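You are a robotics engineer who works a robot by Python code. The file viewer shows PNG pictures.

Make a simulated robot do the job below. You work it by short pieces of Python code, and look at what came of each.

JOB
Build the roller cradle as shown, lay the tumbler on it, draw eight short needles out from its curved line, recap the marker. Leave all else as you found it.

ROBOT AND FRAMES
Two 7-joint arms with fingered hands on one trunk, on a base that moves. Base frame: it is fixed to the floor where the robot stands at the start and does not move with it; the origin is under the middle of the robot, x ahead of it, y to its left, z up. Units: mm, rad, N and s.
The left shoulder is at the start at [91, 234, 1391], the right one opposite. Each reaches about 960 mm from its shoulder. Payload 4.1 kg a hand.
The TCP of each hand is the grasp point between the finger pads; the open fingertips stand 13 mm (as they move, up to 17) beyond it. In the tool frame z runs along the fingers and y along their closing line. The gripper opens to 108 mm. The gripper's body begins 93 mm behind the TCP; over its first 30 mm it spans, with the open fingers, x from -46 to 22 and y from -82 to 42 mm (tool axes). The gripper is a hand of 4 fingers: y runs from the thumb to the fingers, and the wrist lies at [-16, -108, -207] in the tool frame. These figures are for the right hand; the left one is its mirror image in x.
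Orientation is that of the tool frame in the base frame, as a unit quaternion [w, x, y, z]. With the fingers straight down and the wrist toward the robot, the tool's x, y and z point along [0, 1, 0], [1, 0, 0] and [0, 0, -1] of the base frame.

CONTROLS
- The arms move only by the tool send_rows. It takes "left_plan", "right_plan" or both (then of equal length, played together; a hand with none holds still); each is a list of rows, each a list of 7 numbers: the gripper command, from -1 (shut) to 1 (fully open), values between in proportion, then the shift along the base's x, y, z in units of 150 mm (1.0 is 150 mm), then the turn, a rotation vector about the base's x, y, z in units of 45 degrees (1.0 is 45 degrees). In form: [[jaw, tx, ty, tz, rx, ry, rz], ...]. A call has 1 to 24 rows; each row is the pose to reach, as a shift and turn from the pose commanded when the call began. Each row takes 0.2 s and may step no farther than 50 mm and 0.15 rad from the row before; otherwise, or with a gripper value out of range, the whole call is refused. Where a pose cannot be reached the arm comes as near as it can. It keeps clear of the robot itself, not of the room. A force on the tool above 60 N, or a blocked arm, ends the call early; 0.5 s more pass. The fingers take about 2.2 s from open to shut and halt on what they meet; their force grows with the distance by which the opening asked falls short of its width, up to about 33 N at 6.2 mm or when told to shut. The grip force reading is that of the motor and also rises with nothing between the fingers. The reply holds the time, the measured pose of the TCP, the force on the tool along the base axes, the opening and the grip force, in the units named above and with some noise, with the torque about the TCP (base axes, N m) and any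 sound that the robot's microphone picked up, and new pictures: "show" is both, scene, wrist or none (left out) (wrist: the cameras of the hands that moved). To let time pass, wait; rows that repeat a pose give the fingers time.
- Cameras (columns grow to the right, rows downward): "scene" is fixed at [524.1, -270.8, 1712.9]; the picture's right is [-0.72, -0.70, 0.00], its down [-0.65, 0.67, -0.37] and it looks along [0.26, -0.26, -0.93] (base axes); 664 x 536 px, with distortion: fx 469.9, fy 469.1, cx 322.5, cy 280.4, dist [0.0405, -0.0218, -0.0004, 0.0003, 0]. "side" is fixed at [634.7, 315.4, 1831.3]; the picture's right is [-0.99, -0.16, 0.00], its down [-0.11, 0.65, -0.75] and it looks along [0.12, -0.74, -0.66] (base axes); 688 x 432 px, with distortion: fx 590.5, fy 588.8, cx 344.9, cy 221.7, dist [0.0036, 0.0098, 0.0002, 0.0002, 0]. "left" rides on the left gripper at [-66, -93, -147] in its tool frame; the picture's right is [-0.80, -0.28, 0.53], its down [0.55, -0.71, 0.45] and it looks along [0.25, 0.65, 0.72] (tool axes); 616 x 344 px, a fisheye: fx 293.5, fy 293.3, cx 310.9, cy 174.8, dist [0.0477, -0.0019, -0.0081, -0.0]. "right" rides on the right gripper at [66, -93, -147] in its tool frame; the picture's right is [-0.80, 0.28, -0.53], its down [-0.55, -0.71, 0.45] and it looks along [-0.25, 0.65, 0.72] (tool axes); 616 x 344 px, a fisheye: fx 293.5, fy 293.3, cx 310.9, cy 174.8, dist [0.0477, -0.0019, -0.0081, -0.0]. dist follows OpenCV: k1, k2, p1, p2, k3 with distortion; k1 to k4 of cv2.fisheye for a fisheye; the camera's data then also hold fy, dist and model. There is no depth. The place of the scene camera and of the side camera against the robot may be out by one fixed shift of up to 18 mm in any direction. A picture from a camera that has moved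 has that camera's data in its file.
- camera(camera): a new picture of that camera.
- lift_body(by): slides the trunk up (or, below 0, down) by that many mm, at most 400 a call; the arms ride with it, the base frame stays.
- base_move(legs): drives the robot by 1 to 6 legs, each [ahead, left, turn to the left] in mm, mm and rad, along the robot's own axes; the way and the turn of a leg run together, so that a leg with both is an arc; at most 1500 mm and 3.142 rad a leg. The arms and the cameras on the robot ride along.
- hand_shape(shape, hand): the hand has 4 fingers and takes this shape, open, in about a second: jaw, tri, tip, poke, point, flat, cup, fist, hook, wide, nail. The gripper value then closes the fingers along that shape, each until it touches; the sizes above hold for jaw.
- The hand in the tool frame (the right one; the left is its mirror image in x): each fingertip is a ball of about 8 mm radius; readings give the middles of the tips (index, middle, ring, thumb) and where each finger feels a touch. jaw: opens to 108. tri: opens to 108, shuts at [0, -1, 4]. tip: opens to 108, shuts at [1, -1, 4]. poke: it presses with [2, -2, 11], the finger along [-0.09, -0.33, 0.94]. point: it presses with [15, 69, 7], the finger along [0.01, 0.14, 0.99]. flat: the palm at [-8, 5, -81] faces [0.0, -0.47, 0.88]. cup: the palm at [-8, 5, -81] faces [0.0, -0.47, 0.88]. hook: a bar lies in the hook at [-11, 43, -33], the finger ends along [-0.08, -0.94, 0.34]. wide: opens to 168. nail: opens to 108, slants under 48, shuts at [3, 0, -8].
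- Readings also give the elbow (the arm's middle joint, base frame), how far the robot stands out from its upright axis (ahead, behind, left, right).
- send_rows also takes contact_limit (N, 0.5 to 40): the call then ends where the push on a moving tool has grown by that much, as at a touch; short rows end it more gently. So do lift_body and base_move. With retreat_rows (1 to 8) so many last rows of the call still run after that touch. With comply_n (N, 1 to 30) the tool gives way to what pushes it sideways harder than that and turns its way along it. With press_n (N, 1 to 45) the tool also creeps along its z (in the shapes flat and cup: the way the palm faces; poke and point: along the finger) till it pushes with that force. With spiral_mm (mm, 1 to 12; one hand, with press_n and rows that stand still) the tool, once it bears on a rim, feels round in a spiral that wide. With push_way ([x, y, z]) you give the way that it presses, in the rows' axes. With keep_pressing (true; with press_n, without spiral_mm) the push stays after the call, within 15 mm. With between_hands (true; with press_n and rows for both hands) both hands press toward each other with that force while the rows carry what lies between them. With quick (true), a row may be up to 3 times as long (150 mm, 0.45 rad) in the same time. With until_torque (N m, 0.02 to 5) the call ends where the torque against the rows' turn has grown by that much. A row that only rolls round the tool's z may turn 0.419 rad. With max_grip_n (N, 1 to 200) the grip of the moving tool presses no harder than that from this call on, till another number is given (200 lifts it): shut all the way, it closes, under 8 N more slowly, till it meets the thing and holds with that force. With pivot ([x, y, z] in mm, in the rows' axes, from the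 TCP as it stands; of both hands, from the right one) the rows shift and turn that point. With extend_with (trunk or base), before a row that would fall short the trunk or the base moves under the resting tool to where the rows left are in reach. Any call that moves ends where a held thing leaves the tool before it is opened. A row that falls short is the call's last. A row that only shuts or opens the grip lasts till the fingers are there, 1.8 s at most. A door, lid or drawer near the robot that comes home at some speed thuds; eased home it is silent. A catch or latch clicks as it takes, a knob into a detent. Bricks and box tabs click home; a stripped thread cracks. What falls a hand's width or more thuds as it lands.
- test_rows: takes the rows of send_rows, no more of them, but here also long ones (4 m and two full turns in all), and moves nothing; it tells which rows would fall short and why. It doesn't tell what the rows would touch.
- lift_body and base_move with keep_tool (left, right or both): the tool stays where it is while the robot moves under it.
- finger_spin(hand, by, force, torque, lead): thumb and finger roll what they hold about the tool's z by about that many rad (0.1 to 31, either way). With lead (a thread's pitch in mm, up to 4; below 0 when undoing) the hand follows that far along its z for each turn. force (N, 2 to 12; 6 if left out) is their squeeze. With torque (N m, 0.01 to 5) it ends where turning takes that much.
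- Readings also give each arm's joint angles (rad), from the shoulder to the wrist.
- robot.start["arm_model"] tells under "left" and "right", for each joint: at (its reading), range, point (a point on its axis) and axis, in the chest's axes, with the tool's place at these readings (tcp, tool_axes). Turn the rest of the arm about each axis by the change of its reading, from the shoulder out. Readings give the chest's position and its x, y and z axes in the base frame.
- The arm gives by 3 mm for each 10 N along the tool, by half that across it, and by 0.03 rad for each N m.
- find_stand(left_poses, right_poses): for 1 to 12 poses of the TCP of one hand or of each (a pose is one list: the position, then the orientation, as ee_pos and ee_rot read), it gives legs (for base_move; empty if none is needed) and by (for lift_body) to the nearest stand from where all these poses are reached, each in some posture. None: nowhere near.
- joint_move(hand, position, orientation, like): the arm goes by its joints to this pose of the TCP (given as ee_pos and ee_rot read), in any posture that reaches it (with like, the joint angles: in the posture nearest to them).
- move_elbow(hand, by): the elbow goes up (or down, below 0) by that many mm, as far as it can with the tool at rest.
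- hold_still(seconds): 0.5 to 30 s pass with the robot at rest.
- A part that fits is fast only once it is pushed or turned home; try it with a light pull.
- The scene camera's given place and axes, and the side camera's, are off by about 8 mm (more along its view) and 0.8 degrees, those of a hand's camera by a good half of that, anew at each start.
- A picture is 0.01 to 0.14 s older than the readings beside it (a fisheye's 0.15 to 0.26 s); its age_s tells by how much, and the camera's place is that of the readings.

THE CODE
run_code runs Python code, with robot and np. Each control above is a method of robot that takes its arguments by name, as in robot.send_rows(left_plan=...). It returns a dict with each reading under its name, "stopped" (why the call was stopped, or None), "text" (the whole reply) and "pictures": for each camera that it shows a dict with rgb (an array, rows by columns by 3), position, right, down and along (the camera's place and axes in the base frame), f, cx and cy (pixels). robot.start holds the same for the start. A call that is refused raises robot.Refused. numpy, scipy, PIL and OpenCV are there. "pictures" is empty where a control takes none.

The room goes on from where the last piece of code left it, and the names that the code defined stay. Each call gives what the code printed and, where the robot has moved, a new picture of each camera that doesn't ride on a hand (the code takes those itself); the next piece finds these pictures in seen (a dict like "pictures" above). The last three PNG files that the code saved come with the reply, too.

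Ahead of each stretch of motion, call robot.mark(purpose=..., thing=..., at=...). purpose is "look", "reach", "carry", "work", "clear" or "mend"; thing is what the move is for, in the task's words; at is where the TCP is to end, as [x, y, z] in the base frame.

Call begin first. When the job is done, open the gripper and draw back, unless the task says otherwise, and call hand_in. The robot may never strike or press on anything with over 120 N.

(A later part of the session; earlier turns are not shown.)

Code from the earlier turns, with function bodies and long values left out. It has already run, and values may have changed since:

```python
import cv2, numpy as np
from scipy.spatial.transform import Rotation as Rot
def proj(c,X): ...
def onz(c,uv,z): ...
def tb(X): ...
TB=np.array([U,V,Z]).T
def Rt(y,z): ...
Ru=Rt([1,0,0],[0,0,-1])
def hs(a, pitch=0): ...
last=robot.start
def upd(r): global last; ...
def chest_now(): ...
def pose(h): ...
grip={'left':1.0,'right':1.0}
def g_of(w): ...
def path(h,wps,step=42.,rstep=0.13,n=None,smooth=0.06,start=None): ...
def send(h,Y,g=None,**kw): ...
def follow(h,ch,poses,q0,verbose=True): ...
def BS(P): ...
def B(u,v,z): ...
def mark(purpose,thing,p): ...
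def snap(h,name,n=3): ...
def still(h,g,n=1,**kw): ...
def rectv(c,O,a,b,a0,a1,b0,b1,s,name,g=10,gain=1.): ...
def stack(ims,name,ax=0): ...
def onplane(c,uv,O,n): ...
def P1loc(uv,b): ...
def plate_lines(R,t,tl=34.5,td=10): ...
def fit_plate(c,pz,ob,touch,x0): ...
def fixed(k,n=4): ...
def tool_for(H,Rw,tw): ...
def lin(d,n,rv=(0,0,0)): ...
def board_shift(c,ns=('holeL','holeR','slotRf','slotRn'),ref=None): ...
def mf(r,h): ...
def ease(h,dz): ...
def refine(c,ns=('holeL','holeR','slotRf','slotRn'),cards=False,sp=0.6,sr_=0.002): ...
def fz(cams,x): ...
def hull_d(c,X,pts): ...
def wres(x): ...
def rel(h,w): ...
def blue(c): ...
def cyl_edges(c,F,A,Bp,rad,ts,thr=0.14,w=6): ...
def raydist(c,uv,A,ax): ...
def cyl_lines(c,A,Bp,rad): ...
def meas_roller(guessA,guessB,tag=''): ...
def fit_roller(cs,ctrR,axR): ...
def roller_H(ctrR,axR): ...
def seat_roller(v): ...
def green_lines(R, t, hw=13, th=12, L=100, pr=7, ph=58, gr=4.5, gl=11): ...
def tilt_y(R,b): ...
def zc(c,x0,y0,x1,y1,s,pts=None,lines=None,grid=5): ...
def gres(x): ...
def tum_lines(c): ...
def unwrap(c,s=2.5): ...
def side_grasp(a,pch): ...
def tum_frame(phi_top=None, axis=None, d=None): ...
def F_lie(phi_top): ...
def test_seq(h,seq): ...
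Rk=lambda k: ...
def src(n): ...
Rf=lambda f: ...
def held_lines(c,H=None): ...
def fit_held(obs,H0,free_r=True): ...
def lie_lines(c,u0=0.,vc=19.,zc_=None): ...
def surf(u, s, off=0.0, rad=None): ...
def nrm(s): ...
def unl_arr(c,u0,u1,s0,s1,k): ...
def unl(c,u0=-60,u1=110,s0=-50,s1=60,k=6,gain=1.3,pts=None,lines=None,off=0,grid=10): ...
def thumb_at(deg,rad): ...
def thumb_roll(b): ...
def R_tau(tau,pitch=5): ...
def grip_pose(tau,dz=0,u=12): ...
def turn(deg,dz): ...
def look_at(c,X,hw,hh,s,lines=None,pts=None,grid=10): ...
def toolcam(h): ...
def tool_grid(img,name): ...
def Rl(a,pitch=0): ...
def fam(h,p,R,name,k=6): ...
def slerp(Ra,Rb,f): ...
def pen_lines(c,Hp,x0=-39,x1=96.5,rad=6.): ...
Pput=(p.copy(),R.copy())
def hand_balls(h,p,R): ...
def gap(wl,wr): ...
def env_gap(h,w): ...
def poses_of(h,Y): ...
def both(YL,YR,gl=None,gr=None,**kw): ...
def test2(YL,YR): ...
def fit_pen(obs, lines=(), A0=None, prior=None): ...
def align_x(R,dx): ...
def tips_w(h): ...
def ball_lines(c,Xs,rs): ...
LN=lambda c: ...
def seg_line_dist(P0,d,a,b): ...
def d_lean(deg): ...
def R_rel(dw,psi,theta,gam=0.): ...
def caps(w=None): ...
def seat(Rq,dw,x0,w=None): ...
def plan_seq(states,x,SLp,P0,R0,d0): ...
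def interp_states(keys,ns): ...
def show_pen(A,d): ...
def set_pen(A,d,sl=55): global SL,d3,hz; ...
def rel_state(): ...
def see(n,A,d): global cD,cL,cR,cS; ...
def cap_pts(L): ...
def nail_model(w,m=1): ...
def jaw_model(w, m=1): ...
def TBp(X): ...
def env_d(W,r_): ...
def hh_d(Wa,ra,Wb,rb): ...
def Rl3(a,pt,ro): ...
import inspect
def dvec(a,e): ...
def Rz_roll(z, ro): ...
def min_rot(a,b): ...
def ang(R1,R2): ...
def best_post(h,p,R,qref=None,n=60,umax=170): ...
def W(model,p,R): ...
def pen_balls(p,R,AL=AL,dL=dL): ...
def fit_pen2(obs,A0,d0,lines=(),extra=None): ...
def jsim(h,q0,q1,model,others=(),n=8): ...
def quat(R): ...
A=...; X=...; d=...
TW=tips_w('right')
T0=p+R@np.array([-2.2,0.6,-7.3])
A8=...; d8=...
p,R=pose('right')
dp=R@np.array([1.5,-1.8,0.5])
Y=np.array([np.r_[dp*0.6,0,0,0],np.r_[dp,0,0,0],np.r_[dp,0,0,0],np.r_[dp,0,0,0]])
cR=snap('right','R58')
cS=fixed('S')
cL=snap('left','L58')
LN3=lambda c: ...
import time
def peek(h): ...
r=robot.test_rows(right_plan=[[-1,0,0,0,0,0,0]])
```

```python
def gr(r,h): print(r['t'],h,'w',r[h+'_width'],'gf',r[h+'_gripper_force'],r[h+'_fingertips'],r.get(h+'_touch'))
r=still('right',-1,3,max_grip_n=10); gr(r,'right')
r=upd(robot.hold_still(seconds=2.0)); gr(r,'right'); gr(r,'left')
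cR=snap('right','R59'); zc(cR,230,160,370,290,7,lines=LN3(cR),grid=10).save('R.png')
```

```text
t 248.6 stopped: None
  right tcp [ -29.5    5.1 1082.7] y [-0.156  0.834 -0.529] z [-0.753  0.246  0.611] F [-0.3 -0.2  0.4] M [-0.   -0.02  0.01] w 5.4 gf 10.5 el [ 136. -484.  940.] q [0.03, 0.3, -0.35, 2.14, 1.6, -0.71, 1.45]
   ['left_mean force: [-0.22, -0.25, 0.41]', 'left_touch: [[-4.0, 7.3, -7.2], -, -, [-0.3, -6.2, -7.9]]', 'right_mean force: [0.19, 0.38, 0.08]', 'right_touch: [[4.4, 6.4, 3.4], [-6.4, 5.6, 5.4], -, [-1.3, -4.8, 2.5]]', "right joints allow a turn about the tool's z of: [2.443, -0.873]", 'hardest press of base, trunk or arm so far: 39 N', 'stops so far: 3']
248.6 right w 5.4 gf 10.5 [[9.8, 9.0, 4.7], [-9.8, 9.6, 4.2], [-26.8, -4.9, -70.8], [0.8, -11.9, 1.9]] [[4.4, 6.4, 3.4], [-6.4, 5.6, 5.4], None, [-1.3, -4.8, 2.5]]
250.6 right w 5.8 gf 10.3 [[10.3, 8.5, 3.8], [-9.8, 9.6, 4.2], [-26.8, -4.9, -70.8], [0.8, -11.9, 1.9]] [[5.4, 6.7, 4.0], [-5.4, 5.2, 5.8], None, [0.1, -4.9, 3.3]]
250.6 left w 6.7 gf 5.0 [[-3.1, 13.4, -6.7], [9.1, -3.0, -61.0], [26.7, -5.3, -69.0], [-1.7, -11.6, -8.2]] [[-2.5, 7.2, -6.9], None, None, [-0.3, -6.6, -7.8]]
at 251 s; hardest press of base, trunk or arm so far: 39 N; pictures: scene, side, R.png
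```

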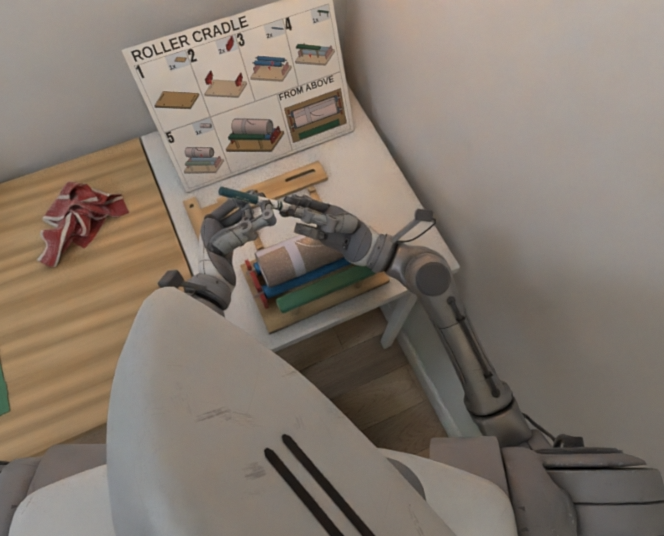

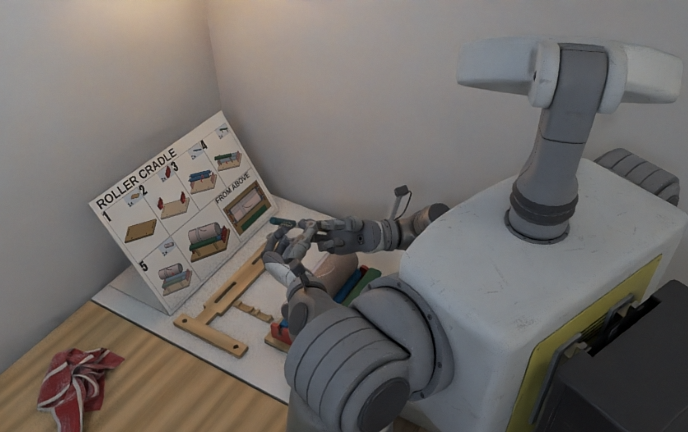

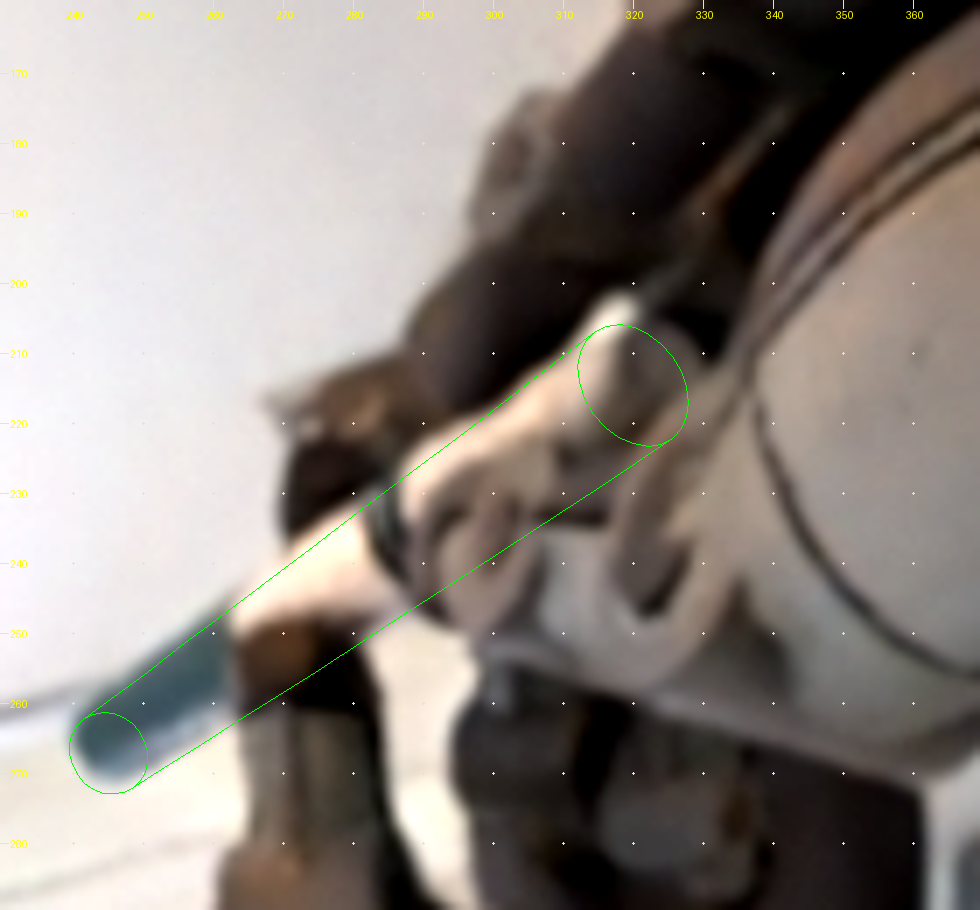

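```python
ch=chest_now(); qL=np.array(last['left_joint angles']); qR=np.array(last['right_joint angles'])
print(Pput if not isinstance(Pput,tuple) else (tb(Pput[0]),(TB.T@Pput[1]).round(2)))
pp=Pput[0] if isinstance(Pput,tuple) else Pput
print(robot.find_stand(left_poses=[[float(a) for a in pp]+quat(Ru)])['text'][:300])
def Rdown(hd,lean=0):
    a=np.radians(hd); return Rt([np.sin(a),np.cos(a),0],[0,0,-1])
for M_,a,e in [((-60,60,1060),0,10),((-60,60,1060),-10,10),((-40,50,1060),-10,15),((-70,70,1070),-8,12)]:
    d=dvec(a,e); M=B(*M_); print('==',M_,a,e)
    for ro in (42,25):
        R1=Rz_roll(-d,ro); 
        follow('right',ch,[(f'R{ro}',M+d*51,R1),('pull',M+d*96,R1),('park',B(135,-20,1020),hs(-35,15)@Rot.from_rotvec([0,0,np.radians(40)]).as_matrix())],qR)
    for ro in (-15,0):
        R2=Rz_roll(d,ro); follow('left',ch,[(f'L{ro} pre',M-d*100,R2),('grip',M+d*3,R2),('draw',B(10,18,975),Rdown(45))],qL)
```

```text
(array([247.7727236 ,  14.19581294, 800.9       ]), array([[ 0.,  1.,  0.],
       [ 1., -0.,  0.],
       [ 0.,  0., -1.]]))
legs: [[75.0, -75.0, 0.0]]
by: -200.0
== (-60, 60, 1060) 0 10
  R42 0.0 0.0 [ 0.42  0.49 -0.42  1.88  1.62 -1.04  1.42] el [ 242. -367. 1009.] fore [ 174.  -63. 1123.] wr [ 205.  -31. 1075.]
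  pull 0.1 0.1 [ 0.43  0.53 -0.36  1.8   1.72 -1.1   1.32] el [ 255. -372. 1018.] fore [ 219.  -58. 1119.] wr [ 249.  -31. 1067.]
  park 0.0 0.0 [-0.01  0.48 -0.41  2.4   0.23 -1.22  2.3 ] el [ 185. -520.  962.] fore [ 103. -237. 1113.] wr [ 165. -225. 1129.]
  R25 0.0 0.0 [ 0.34  0.42 -0.36  1.88  1.64 -0.95  1.09] el [ 214. -383.  986.] fore [ 173.  -74. 1098.] wr [ 199.  -45. 1046.]
  pull 0.1 0.1 [ 0.35  0.46 -0.29  1.79  1.75 -1.02  0.99] el [ 228. -386.  995.] fore [ 220.  -69. 1094.] wr [ 244.  -45. 1038.]
  park 0.1 0.0 [-0.02  0.38 -0.35  2.4   0.25 -1.26  2.19] el [ 152. -512.  948.] fore [ 101. -233. 1119.] wr [ 165. -225. 1129.]
  L-15 pre 0.0 0.0 [-0.03  0.87 -0.65  2.44 -0.16 -0.68  2.51] el [-667. -163. 1046.] fore [-345.  -92. 1079.] wr [-360.  -49. 1125.]
  grip 0.0 0.0 [ 0.16  0.61 -0.81  2.29 -0.24 -0.84  2.47] el [-563. -130.  989.] fore [-242.  -93. 1063.] wr [-259.  -49. 1108.]
  draw 0.1 0.0 [ 1.14  0.62 -1.52  2.18  0.46 -1.39  1.55] el [-388.   93. 1199.] fore [-114.  -85. 1143.] wr [ -78.  -47. 1182.]
  L0 pre 0.0 0.0 [-0.09  0.83 -0.61  2.33 -0.42 -0.45  2.48] el [-665. -185. 1034.] fore [-350.  -80. 1043.] wr [-365.  -48. 1097.]
  grip 0.0 0.0 [ 0.11  0.6  -0.79  2.19 -0.47 -0.61  2.42] el [-569. -149.  983.] fore [-247.  -83. 1027.] wr [-264.  -48. 1079.]
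  draw 0.1 0.0 [ 1.18  0.62 -1.56  2.18  0.47 -1.37  1.59] el [-385.   97. 1212.] fore [-115.  -83. 1143.] wr [ -78.  -47. 1182.]
== (-60, 60, 1060) -10 10
  R42 0.0 0.0 [ 0.31  0.48 -0.43  2.04  1.37 -0.92  1.61] el [ 227. -406.  989.] fore [ 145. -110. 1114.] wr [ 185.  -76. 1075.]
  pull 0.1 0.1 [ 0.29  0.54 -0.36  1.99  1.51 -0.95  1.5 ] el [ 246. -420.  999.] fore [ 191. -113. 1111.] wr [ 228.  -83. 1067.]
  park 0.0 0.0 [-0.01  0.44 -0.39  2.4   0.24 -1.23  2.26] el [ 173. -517.  956.] fore [ 102. -235. 1116.] wr [ 165. -225. 1129.]
  R25 0.0 0.0 [ 0.23  0.41 -0.39  2.03  1.39 -0.79  1.27] el [ 199. -423.  970.] fore [ 141. -119. 1090.] wr [ 177.  -88. 1046.]
  pull 0.1 0.1 [ 0.22  0.48 -0.32  1.98  1.55 -0.83  1.16] el [ 219. -435.  980.] fore [ 188. -123. 1087.] wr [ 221.  -96. 1038.]
  park 0.0 0.0 [-0.03  0.33 -0.32  2.4   0.25 -1.29  2.14] el [ 137. -508.  942.] fore [ 100. -231. 1122.] wr [ 165. -225. 1129.]
  L-15 pre 0.0 0.0 [ 0.07  1.04 -0.68  2.34  0.01 -0.43  2.51] el [-689. -116. 1100.] fore [-367.  -40. 1079.] wr [-375.    5. 1125.]
  grip 0.0 0.0 [ 0.24  0.77 -0.85  2.26 -0.08 -0.65  2.47] el [-594.  -89. 1031.] fore [-266.  -59. 1063.] wr [-275.  -12. 1108.]
  draw 0.1 0.0 [ 1.24  0.63 -1.62  2.19  0.47 -1.33  1.64] el [-380.  102. 1232.] fore [-118.  -80. 1143.] wr [ -78.  -47. 1182.]
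  L0 pre 0.0 0.0 [ 0.01  0.96 -0.62  2.23 -0.27 -0.23  2.49] el [-681. -140. 1072.] fore [-371.  -27. 1042.] wr [-379.    6. 1097.]
  grip 0.0 0.0 [ 0.19  0.73 -0.82  2.16 -0.34 -0.42  2.43] el [-595. -109. 1018.] fore [-269.  -47. 1026.] wr [-279.  -11. 1079.]
  draw 0.1 0.0 [ 1.31  0.64 -1.7   2.19  0.48 -1.29  1.71] el [-373.  107. 1256.] fore [-121.  -77. 1143.] wr [ -78.  -47. 1182.]
== (-40, 50, 1060) -10 15
  R42 0.0 0.0 [ 0.26  0.49 -0.37  2.    1.53 -0.91  1.5 ] el [ 226. -423.  985.] fore [ 171. -116. 1099.] wr [ 205.  -86. 1052.]
  pull 0.1 0.1 [ 0.25  0.53 -0.3   1.93  1.66 -0.96  1.38] el [ 240. -434.  993.] fore [ 217. -118. 1092.] wr [ 248.  -93. 1040.]
  park 0.0 0.0 [-0.01  0.44 -0.39  2.4   0.24 -1.23  2.25] el [ 173. -517.  956.] fore [ 102. -235. 1116.] wr [ 165. -225. 1129.]
  R25 0.3 0.2 [ 0.19  0.41 -0.32  1.99  1.56 -0.81  1.15] el [ 194. -437.  966.] fore [ 167. -125. 1075.] wr [ 195.  -98. 1023.]
  pull 0.1 0.1 [ 0.18  0.45 -0.24  1.92  1.7  -0.87  1.04] el [ 209. -446.  973.] fore [ 214. -128. 1068.] wr [ 238. -106. 1012.]
  park 0.1 0.0 [-0.03  0.33 -0.32  2.4   0.25 -1.29  2.14] el [ 138. -508.  943.] fore [ 100. -231. 1121.] wr [ 165. -225. 1129.]
  L-15 pre 0.0 0.0 [ 0.17  1.02 -0.73  2.42  0.07 -0.64  2.44] el [-671.  -91. 1098.] fore [-342.  -53. 1107.] wr [-348.   -6. 1151.]
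  grip 0.0 0.0 [ 0.31  0.72 -0.89  2.3  -0.04 -0.81  2.41] el [-570.  -72. 1028.] fore [-242.  -72. 1082.] wr [-250.  -23. 1125.]
  draw 0.0 0.0 [ 1.18  0.63 -1.56  2.18  0.47 -1.37  1.59] el [-385.   97. 1213.] fore [-116.  -83. 1143.] wr [ -78.  -47. 1182.]
  L0 pre 0.0 0.0 [ 0.12  1.   -0.73  2.31 -0.2  -0.41  2.42] el [-673. -108. 1086.] fore [-349.  -40. 1070.] wr [-355.   -4. 1124.]
  grip 0.0 0.0 [ 0.27  0.73 -0.9   2.2  -0.28 -0.58  2.36] el [-579.  -85. 1023.] fore [-249.  -60. 1045.] wr [-257.  -22. 1097.]
  draw 0.1 0.0 [ 1.24  0.63 -1.63  2.19  0.48 -1.33  1.65] el [-379.  103. 1234.] fore [-118.  -80. 1143.] wr [ -78.  -47. 1182.]
== (-70, 70, 1070) -8 12
  R42 0.0 0.0 [ 0.35  0.46 -0.43  1.99  1.43 -0.92  1.58] el [ 224. -388.  991.] fore [ 143.  -92. 1117.] wr [ 180.  -57. 1075.]
  pull 0.1 0.1 [ 0.34  0.51 -0.36  1.94  1.56 -0.96  1.47] el [ 242. -400. 1000.] fore [ 189.  -93. 1113.] wr [ 223.  -63. 1066.]
  park 0.0 0.0 [-0.01  0.45 -0.39  2.4   0.24 -1.23  2.27] el [ 176. -518.  958.] fore [ 102. -236. 1115.] wr [ 165. -225. 1129.]
  R25 0.0 0.0 [ 0.27  0.39 -0.39  1.98  1.45 -0.81  1.24] el [ 196. -405.  972.] fore [ 139. -101. 1093.] wr [ 172.  -70. 1047.]
  pull 0.1 0.1 [ 0.27  0.44 -0.32  1.93  1.59 -0.85  1.13] el [ 214. -415.  980.] fore [ 186. -103. 1089.] wr [ 215.  -76. 1037.]
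  park 0.1 0.0 [-0.03  0.34 -0.33  2.4   0.25 -1.28  2.15] el [ 141. -509.  944.] fore [ 100. -231. 1121.] wr [ 165. -225. 1129.]
  L-15 pre 0.0 0.0 [ 0.07  1.08 -0.64  2.39  0.06 -0.51  2.5 ] el [-695. -113. 1111.] fore [-372.  -41. 1100.] wr [-380.    4. 1146.]
  grip 0.0 0.0 [ 0.26  0.79 -0.82  2.3  -0.04 -0.72  2.45] el [-598.  -82. 1038.] fore [-271.  -57. 1080.] wr [-280.  -10. 1125.]
  draw 0.1 0.0 [ 1.2   0.63 -1.58  2.19  0.47 -1.36  1.61] el [-383.   99. 1220.] fore [-116.  -82. 1143.] wr [ -78.  -47. 1182.]
  L0 pre 0.0 0.0 [ 0.01  1.01 -0.61  2.28 -0.23 -0.3   2.47] el [-691. -134. 1088.] fore [-377.  -29. 1063.] wr [-386.    5. 1118.]
  grip 0.0 0.0 [ 0.2   0.77 -0.81  2.2  -0.29 -0.5   2.41] el [-602. -100. 1028.] fore [-276.  -45. 1044.] wr [-286.   -9. 1097.]
  draw 0.1 0.0 [ 1.27  0.64 -1.65  2.19  0.48 -1.31  1.67] el [-377.  104. 1242.] fore [-119.  -79. 1143.] wr [ -78.  -47. 1182.]
at 251 s; hardest press of base, trunk or arm so far: 39 N; pictures: scene, side
```

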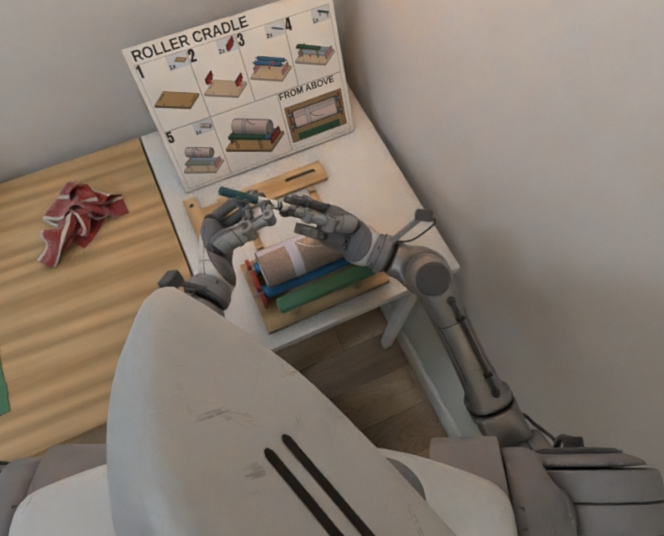

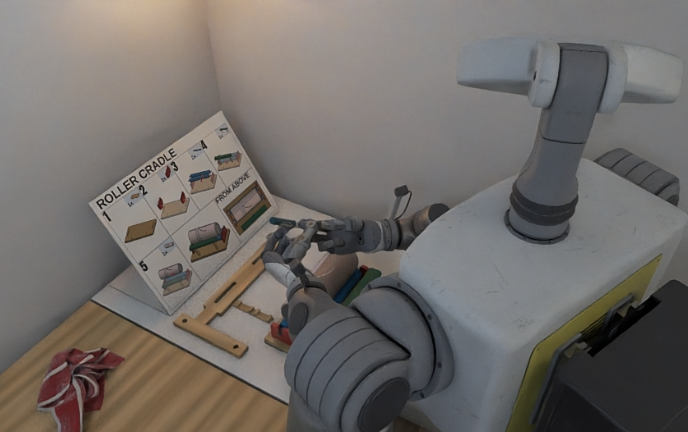

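```python
for M_,a,e in [((-110,110,1060),-8,12),((-130,120,1050),-10,12),((-120,120,1070),-15,18),((-110,130,1080),-14,22),((-140,140,1060),-14,15)]:
    d=dvec(a,e); M=B(*M_); print('==',M_,a,e)
    for ro in (35,20):
        R1=Rz_roll(-d,ro); 
        follow('right',ch,[(f'R{ro}',M+d*51,R1)],qR); print('      env',np.round(env_d(*W(jaw_model(6),M+d*51,R1))))
    for ro in (-10,10):
        R2=Rz_roll(d,ro); follow('left',ch,[(f'L{ro} pre',M-d*95,R2),('grip',M+d*3,R2)],qL)
```

```text
== (-110, 110, 1060) -8 12
  R35 0.0 0.0 [ 0.38  0.33 -0.49  1.89  1.34 -0.83  1.46] el [ 186. -356.  980.] fore [ 101.  -57. 1097.] wr [ 136.  -24. 1054.]
      env [ 75. 116. 174. 116.]
  R20 0.2 0.2 [ 0.33  0.28 -0.45  1.87  1.4  -0.73  1.12] el [ 162. -369.  965.] fore [  99.  -63. 1077.] wr [ 129.  -32. 1028.]
      env [ 60.  88. 171. 122.]
  L-10 pre 0.0 0.0 [ 0.03  1.14 -0.58  2.24 -0.   -0.26  2.52] el [-713. -121. 1131.] fore [-410.    2. 1075.] wr [-417.   43. 1126.]
  grip 0.0 0.0 [ 0.21  0.9  -0.76  2.2  -0.07 -0.48  2.47] el [-637.  -87. 1065.] fore [-313.  -13. 1057.] wr [-322.   29. 1105.]
  L10 pre 0.0 0.0 [-0.05  0.96 -0.45  2.08 -0.36  0.01  2.46] el [-690. -155. 1074.] fore [-415.   25. 1029.] wr [-424.   49. 1089.]
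  grip 0.3 0.0 [ 0.12  0.79 -0.66  2.04 -0.43 -0.17  2.43] el [-623. -120. 1031.] fore [-319.    9. 1010.] wr [-329.   36. 1068.]
== (-130, 120, 1050) -10 12
  R35 0.0 0.0 [ 0.37  0.28 -0.52  1.87  1.24 -0.8   1.5 ] el [ 165. -354.  972.] fore [  74.  -56. 1085.] wr [ 112.  -22. 1044.]
      env [ 66. 103. 164. 140.]
  R20 0.3 0.3 [ 0.31  0.23 -0.49  1.85  1.31 -0.68  1.15] el [ 143. -367.  959.] fore [  72.  -61. 1065.] wr [ 104.  -30. 1018.]
      env [ 50.  76. 161. 148.]
  L-10 pre 0.0 0.0 [ 0.02  1.18 -0.57  2.16  0.01 -0.13  2.52] el [-721. -120. 1147.] fore [-434.   23. 1065.] wr [-439.   64. 1116.]
  grip 0.0 0.0 [ 0.2   0.97 -0.75  2.15 -0.05 -0.35  2.48] el [-655.  -87. 1083.] fore [-338.    5. 1046.] wr [-345.   47. 1095.]
  L10 pre 0.0 0.0 [-0.06  0.97 -0.42  2.   -0.34  0.14  2.46] el [-695. -155. 1080.] fore [-438.   45. 1019.] wr [-446.   70. 1079.]
  grip 0.3 0.3 [ 0.1   0.82 -0.62  1.98 -0.42 -0.05  2.43] el [-635. -125. 1038.] fore [-343.   27. 1000.] wr [-352.   54. 1058.]
== (-120, 120, 1070) -15 18
  R35 0.3 0.2 [ 0.3   0.24 -0.49  1.92  1.2  -0.73  1.54] el [ 145. -374.  958.] fore [  69.  -75. 1079.] wr [ 106.  -42. 1037.]
      env [ 64.  94. 171. 146.]
  R20 0.3 0.0 [ 0.25  0.19 -0.46  1.9   1.28 -0.61  1.19] el [ 123. -386.  948.] fore [  64.  -79. 1060.] wr [  96.  -49. 1011.]
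      env [ 50.  68. 154. 156.]
  L-10 pre 0.1 0.1 [ 0.23  1.35 -0.72  2.21  0.22 -0.16  2.42] el [-720.  -72. 1213.] fore [-425.   45. 1118.] wr [-425.   89. 1166.]
  grip 0.0 0.0 [ 0.36  1.08 -0.85  2.21  0.14 -0.41  2.38] el [-656.  -43. 1133.] fore [-333.   19. 1089.] wr [-335.   64. 1136.]
  L10 pre 0.0 0.0 [ 0.11  1.17 -0.56  2.04 -0.19  0.09  2.42] el [-709.  -98. 1147.] fore [-434.   71. 1071.] wr [-435.   97. 1130.]
  grip 0.3 0.3 [ 0.26  0.99 -0.76  2.04 -0.27 -0.11  2.39] el [-650.  -68. 1095.] fore [-343.   45. 1041.] wr [-345.   73. 1100.]
== (-110, 130, 1080) -14 22
  R35 0.2 0.2 [ 0.33  0.24 -0.45  1.86  1.35 -0.72  1.45] el [ 149. -363.  962.] fore [  85.  -58. 1077.] wr [ 116.  -27. 1029.]
      env [ 59.  88. 172. 136.]
  R20 0.0 0.0 [ 0.27  0.18 -0.41  1.83  1.44 -0.62  1.09] el [ 123. -373.  951.] fore [  81.  -62. 1058.] wr [ 104.  -34. 1004.]
      env [ 38.  61. 147. 148.]
  L-10 pre 0.1 0.1 [ 0.33  1.37 -0.75  2.26  0.35 -0.3   2.34] el [-712.  -55. 1230.] fore [-406.   45. 1150.] wr [-407.   91. 1196.]
  grip 0.0 0.0 [ 0.43  1.08 -0.86  2.24  0.24 -0.54  2.31] el [-644.  -25. 1141.] fore [-317.   22. 1114.] wr [-319.   69. 1159.]
  L10 pre 0.0 0.0 [ 0.21  1.25 -0.65  2.1  -0.1  -0.02  2.38] el [-708.  -73. 1180.] fore [-421.   73. 1102.] wr [-419.  100. 1161.]
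  grip 0.0 0.0 [ 0.36  1.04 -0.84  2.08 -0.17 -0.22  2.33] el [-646.  -42. 1120.] fore [-331.   48. 1066.] wr [-331.   78. 1124.]
== (-140, 140, 1060) -14 15
  R35 0.0 0.0 [ 0.35  0.21 -0.52  1.86  1.15 -0.74  1.55] el [ 139. -350.  963.] fore [  51.  -52. 1080.] wr [  90.  -18. 1040.]
      env [ 67. 100. 168. 162.]
  R20 0.0 0.0 [ 0.3   0.16 -0.5   1.83  1.22 -0.61  1.21] el [ 119. -362.  953.] fore [  47.  -56. 1061.] wr [  81.  -26. 1014.]
      env [ 46.  73. 157. 171.]
  L-10 pre 0.1 0.1 [ 0.16  1.32 -0.68  2.11  0.15 -0.03  2.48] el [-724.  -85. 1200.] fore [-447.   62. 1091.] wr [-449.  104. 1141.]
  grip 0.3 0.3 [ 0.31  1.09 -0.82  2.12  0.08 -0.27  2.45] el [-666.  -55. 1130.] fore [-354.   38. 1067.] wr [-357.   81. 1116.]
  L10 pre 0.0 0.0 [ 0.05  1.1  -0.48  1.94 -0.23  0.21  2.44] el [-705. -115. 1123.] fore [-453.   86. 1045.] wr [-457.  112. 1105.]
  grip 0.3 0.3 [ 0.19  0.95 -0.67  1.95 -0.31  0.01  2.42] el [-651.  -88. 1078.] fore [-361.   62. 1020.] wr [-365.   89. 1079.]
at 251 s; hardest press of base, trunk or arm so far: 39 N; pictures: none, as the robot has not moved
```

```python
for uv in [(187,192),(353,130)]: print('card foot',tb(onz(cS,uv,801)).round())
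pR,RR=pose('right'); pL,RL=pose('left')
AR=np.array([-0.5,-4.0,123.0]); dR=np.array([0.0,0.04,-1.]); dR/=np.linalg.norm(dR)
M2=B(-115,110,1070); d2=dvec(-10,15)
RR2=Rz_roll(-d2,35); RR2=min_rot(RR2@dR,d2)@RR2; pR2=M2-RR2@(AR+dR*70)
A2=pR2+RR2@AR
RL2=Rz_roll(d2,-20); pL2pre=A2-d2*32
n=12
YL=path('left',[(pL+RL@np.array([8,0,-38.]),RL),(pL+TB@np.array([-105,30,-12.]),slerp(RL,RL2,0.35)),(pL2pre+TB@np.array([-10,-25,0.]),slerp(RL,RL2,0.85)),(pL2pre,RL2)],step=30,rstep=0.11,n=n,smooth=0.05)
YR=np.vstack([np.zeros((3,6)),path('right',[(pR2,RR2)],n=n-3)])
for (p,R),(p2,R2) in zip(poses_of('left',YL),poses_of('right',YR)):
    wl=W(nail_model(36),p,R); wr=W(jaw_model(6),p2,R2); pb=pen_balls(p2,R2,AR,dR)
    print(tb(p).round(),tb(p2).round(),'pen-L',round(hh_d(*wl,*pb)),'L-R',round(hh_d(*wl,*wr)),np.round(env_d(*wl))[:2],np.round(env_d(*wr)))
print(np.abs(np.diff(YL[:,:3],axis=0)).max(),np.linalg.norm(np.diff(YL[:,3:],axis=0),axis=1).max())
test2(YL,YR)
follow('left',ch,[('pre',pL2pre,RL2)],qL); follow('right',ch,[('R',pR2,RR2)],qR)
```

```text
card foot [-179.  304.  801.]
card foot [238. 306. 801.]
[ -69.   16. 1111.] [ -30.    5. 1083.] pen-L 12 L-R 36 [130. 166.] [ 64.  80. 149. 119.]
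[ -85.   12. 1105.] [ -30.    5. 1083.] pen-L 21 L-R 47 [129. 164.] [ 64.  80. 149. 119.]
[-105.   13. 1101.] [ -30.    5. 1083.] pen-L 31 L-R 63 [130. 171.] [ 64.  80. 149. 119.]
[-124.   23. 1100.] [ -31.   10. 1081.] pen-L 36 L-R 78 [138. 187.] [ 62.  80. 151. 119.]
[-143.   34. 1101.] [ -35.   20. 1079.] pen-L 39 L-R 94 [150. 200.] [ 60.  81. 155. 118.]
[-162.   46. 1101.] [ -40.   33. 1075.] pen-L 40 L-R 111 [164. 216.] [ 58.  84. 161. 118.]
[-178.   59. 1100.] [ -45.   46. 1072.] pen-L 41 L-R 124 [179. 232.] [ 58.  88. 168. 119.]
[-193.   74. 1099.] [ -49.   59. 1068.] pen-L 41 L-R 135 [194. 249.] [ 60.  93. 176. 120.]
[-208.   88. 1098.] [ -54.   72. 1065.] pen-L 43 L-R 145 [210. 264.] [ 63. 100. 178. 122.]
[-217.  104. 1097.] [ -59.   86. 1061.] pen-L 44 L-R 151 [223. 274.] [ 68. 107. 179. 124.]
[-215.  120. 1096.] [ -63.   96. 1058.] pen-L 38 L-R 147 [226. 281.] [ 73. 113. 179. 127.]
[-212.  127. 1096.] [ -64.  101. 1057.] pen-L 36 L-R 143 [227. 284.] [ 76. 115. 180. 128.]
18.89852460832887 0.08154123020906653
test: every row is in reach
left fingertips at the last pose, as now bent (base frame): [[1017.0, -371.0, 1097.0], [1028.0, -315.0, 1105.0], [1027.0, -301.0, 1092.0], [996.0, -360.0, 1104.0]]
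right fingertips at the last pose, as now bent (base frame): [[938.0, -502.0, 1062.0], [931.0, -493.0, 1045.0], [875.0, -542.0, 1023.0], [920.0, -493.0, 1065.0]]
  pre 0.0 0.0 [ 0.11  1.3  -0.6   2.33  0.32 -0.37  2.48] el [-727.  -94. 1192.] fore [-417.    6. 1129.] wr [-422.   55. 1171.]
  R 0.0 0.0 [ 0.34  0.3  -0.49  1.94  1.23 -0.8   1.56] el [ 171. -368.  969.] fore [  85.  -74. 1096.] wr [ 124.  -39. 1056.]
at 251 s; hardest press of base, trunk or arm so far: 39 N; pictures: scene, side
```

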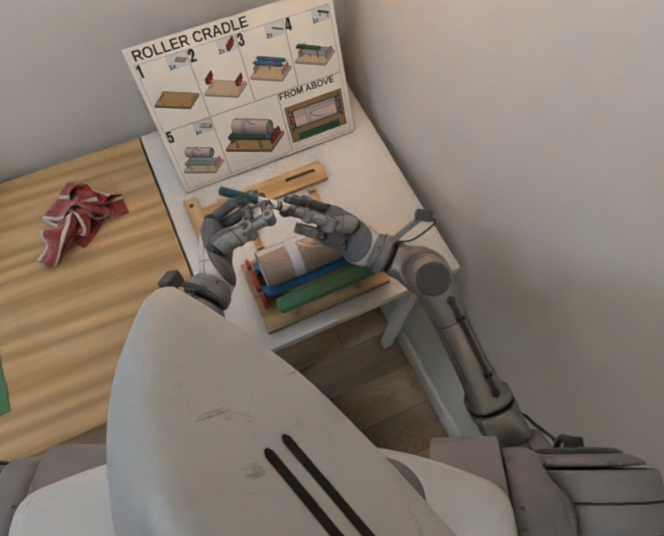

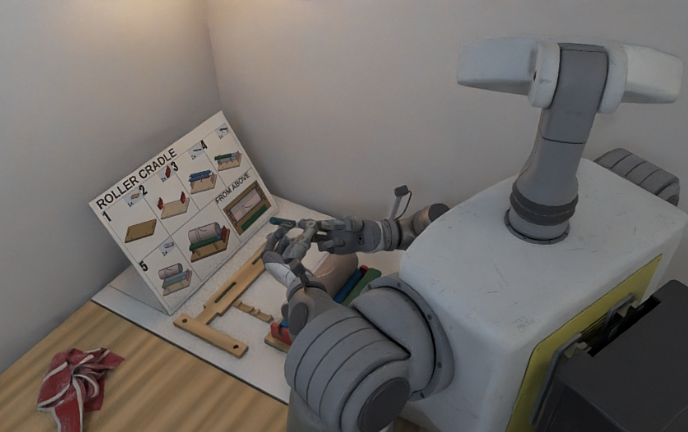

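```python
mark('clear','marker',pL2pre)
r=send('left',np.zeros((5,6)),[g_of(12),g_of(18),g_of(26),g_of(34),g_of(36)]); gr(r,'right'); gr(r,'left')
cR=snap('right','R60'); cS=fixed('S'); p,R=pose('right'); A=p+R@AR; d=R@dR
LN3=lambda c: cyl_lines(c,A,A+d*135.5,6)
zc(cR,220,160,370,300,6,lines=LN3(cR),grid=10).save('R.png'); look_at(cS,A+d*70,60,40,8,lines=LN3(cS)).save('B.png')
```

```text
t 253.1 stopped: None
  left tcp [ -62.4   18.8 1113.5] y [-0.142  0.904 -0.402] z [0.959 0.226 0.171] F [-0.1 -0.6  0.6] M [ 0.01 -0.01  0.01] w 36.8 gf 0.0 el [-489. -276.  935.] q [-0.11, 0.25, -0.77, 2.35, -0.59, -0.78, 2.62]
   ['left_mean force: [-0.02, -0.05, -0.15]', 'right_mean force: [0.17, 0.14, 0.15]', 'right_touch: [[4.4, 5.9, 4.0], [-5.4, 5.0, 4.9], -, [-1.6, -5.4, 3.1]]', "left joints allow a turn about the tool's z of: [0.524, -0.524]", 'hardest press of base, trunk or arm so far: 39 N', 'stops so far: 3']
253.1 right w 5.9 gf 10.4 [[8.9, 7.8, 3.5], [-10.4, 8.5, 3.6], [-26.8, -4.9, -70.8], [0.8, -11.9, 1.9]] [[4.4, 5.9, 4.0], [-5.4, 5.0, 4.9], None, [-1.6, -5.4, 3.1]]
253.1 left w 36.8 gf 0.0 [[-1.7, 26.3, -7.8], [9.7, -4.3, -50.9], [26.8, -6.5, -60.6], [1.0, -25.9, -8.3]] None
at 253 s; hardest press of base, trunk or arm so far: 39 N; pictures: scene, side, R.png, B.png
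```

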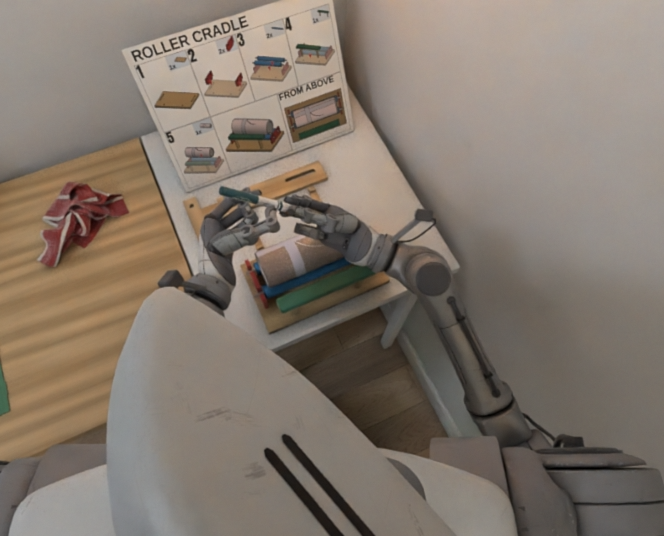

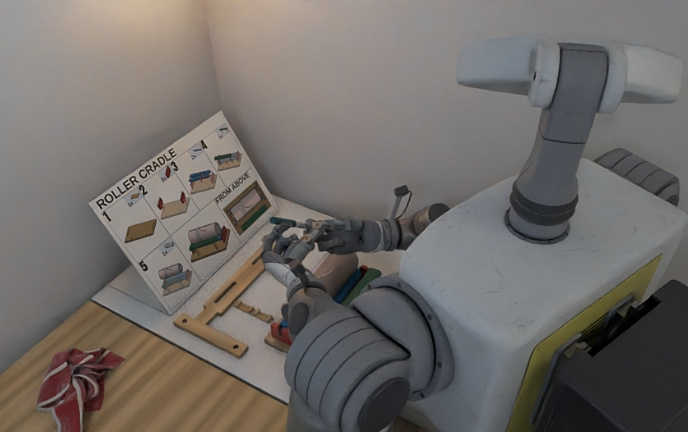

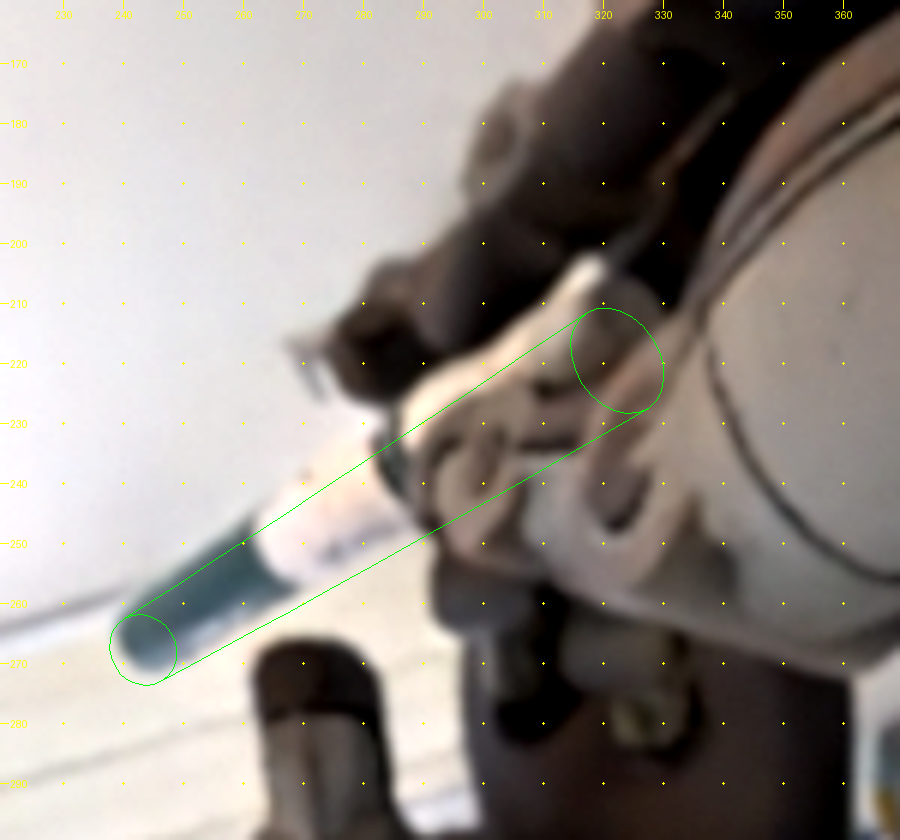

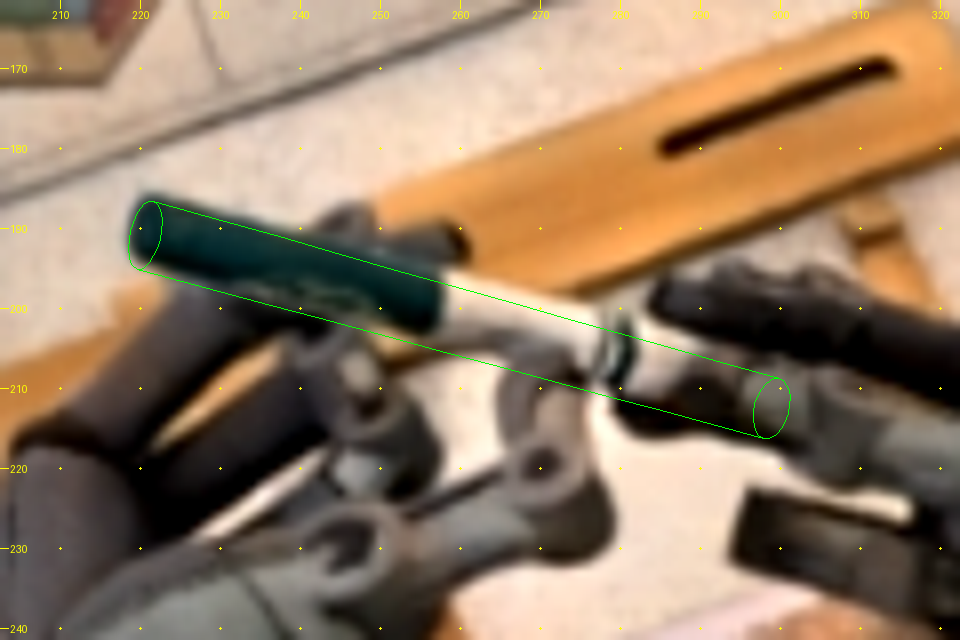

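```python
mark('reach','marker barrel',pL2pre)
r=both(YL,YR,g_of(36),-1); print(r['stands out']); gr(r,'right')
if r['stopped'] is None:
    r=upd(robot.hand_shape(shape='tri',hand='left')); grip['left']=1.0; gr(r,'left'); gr(r,'right')
cR=snap('right','R61'); cS=fixed('S'); cL=snap('left','L61'); cD=fixed('D'); p,R=pose('right'); A=p+R@AR; d=R@dR
LN3=lambda c: cyl_lines(c,A,A+d*135.5,6)
zc(cR,220,160,370,300,6,lines=LN3(cR),grid=10).save('R.png'); stack([look_at(cS,A+d*60,60,40,7,lines=LN3(cS)),look_at(cD,A+d*60,60,40,7,lines=LN3(cD))],'B.png',1); look_at(cL,A+d*60,80,70,6,lines=LN3(cL)).save('L.png')
```

```text
t 256.7 stopped: None
  left tcp [-208.8  125.2 1097.6] y [ 0.081  0.941 -0.327] z [ 0.952 -0.17  -0.255] F [0.6 1.  0.2] M [ 0.02 -0.03  0.01] w 36.8 gf 0.0 el [-724.  -94. 1200.] q [0.11, 1.32, -0.62, 2.34, 0.23, -0.35, 2.56]
  right tcp [ -64.8  100.4 1057.3] y [ 0.037  0.825 -0.563] z [-0.952  0.2    0.231] F [ 0.2 -0.2 -0.1] M [ 0.03  0.   -0.01] w 5.0 gf 10.2 el [ 173. -370.  970.] q [0.33, 0.31, -0.5, 1.96, 1.21, -0.8, 1.57]
   ['right_touch: [[5.5, 5.6, 4.1], [-6.9, 4.8, 5.1], -, [-2.0, -4.8, 2.5]]', "left joints allow a turn about the tool's z of: [6.283, -2.618]", "right joints allow a turn about the tool's z of: [2.618, -2.618]", 'hardest press of base, trunk or arm so far: 39 N', 'stops so far: 3']
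[628.0, 289.0, 684.0, 405.0]
256.7 right w 5.0 gf 10.2 [[8.9, 7.6, 2.8], [-10.4, 8.5, 3.6], [-26.8, -4.9, -70.8], [0.8, -11.9, 1.9]] [[5.5, 5.6, 4.1], [-6.9, 4.8, 5.1], None, [-2.0, -4.8, 2.5]]
258.0 left w 102.8 gf 0.1 [[-9.4, 58.9, 3.4], [8.9, 57.9, 3.8], [26.8, -6.5, -60.6], [7.2, -60.2, 1.5]] None
258.0 right w 5.4 gf 9.6 [[8.7, 8.2, 4.1], [-10.4, 8.5, 3.6], [-26.8, -4.9, -70.8], [0.8, -11.9, 1.9]] [[3.8, 6.4, 3.9], [-6.1, 5.2, 4.7], None, [-1.2, -4.6, 3.1]]
at 258 s; hardest press of base, trunk or arm so far: 39 N; pictures: scene, side, R.png, B.png, L.png
```

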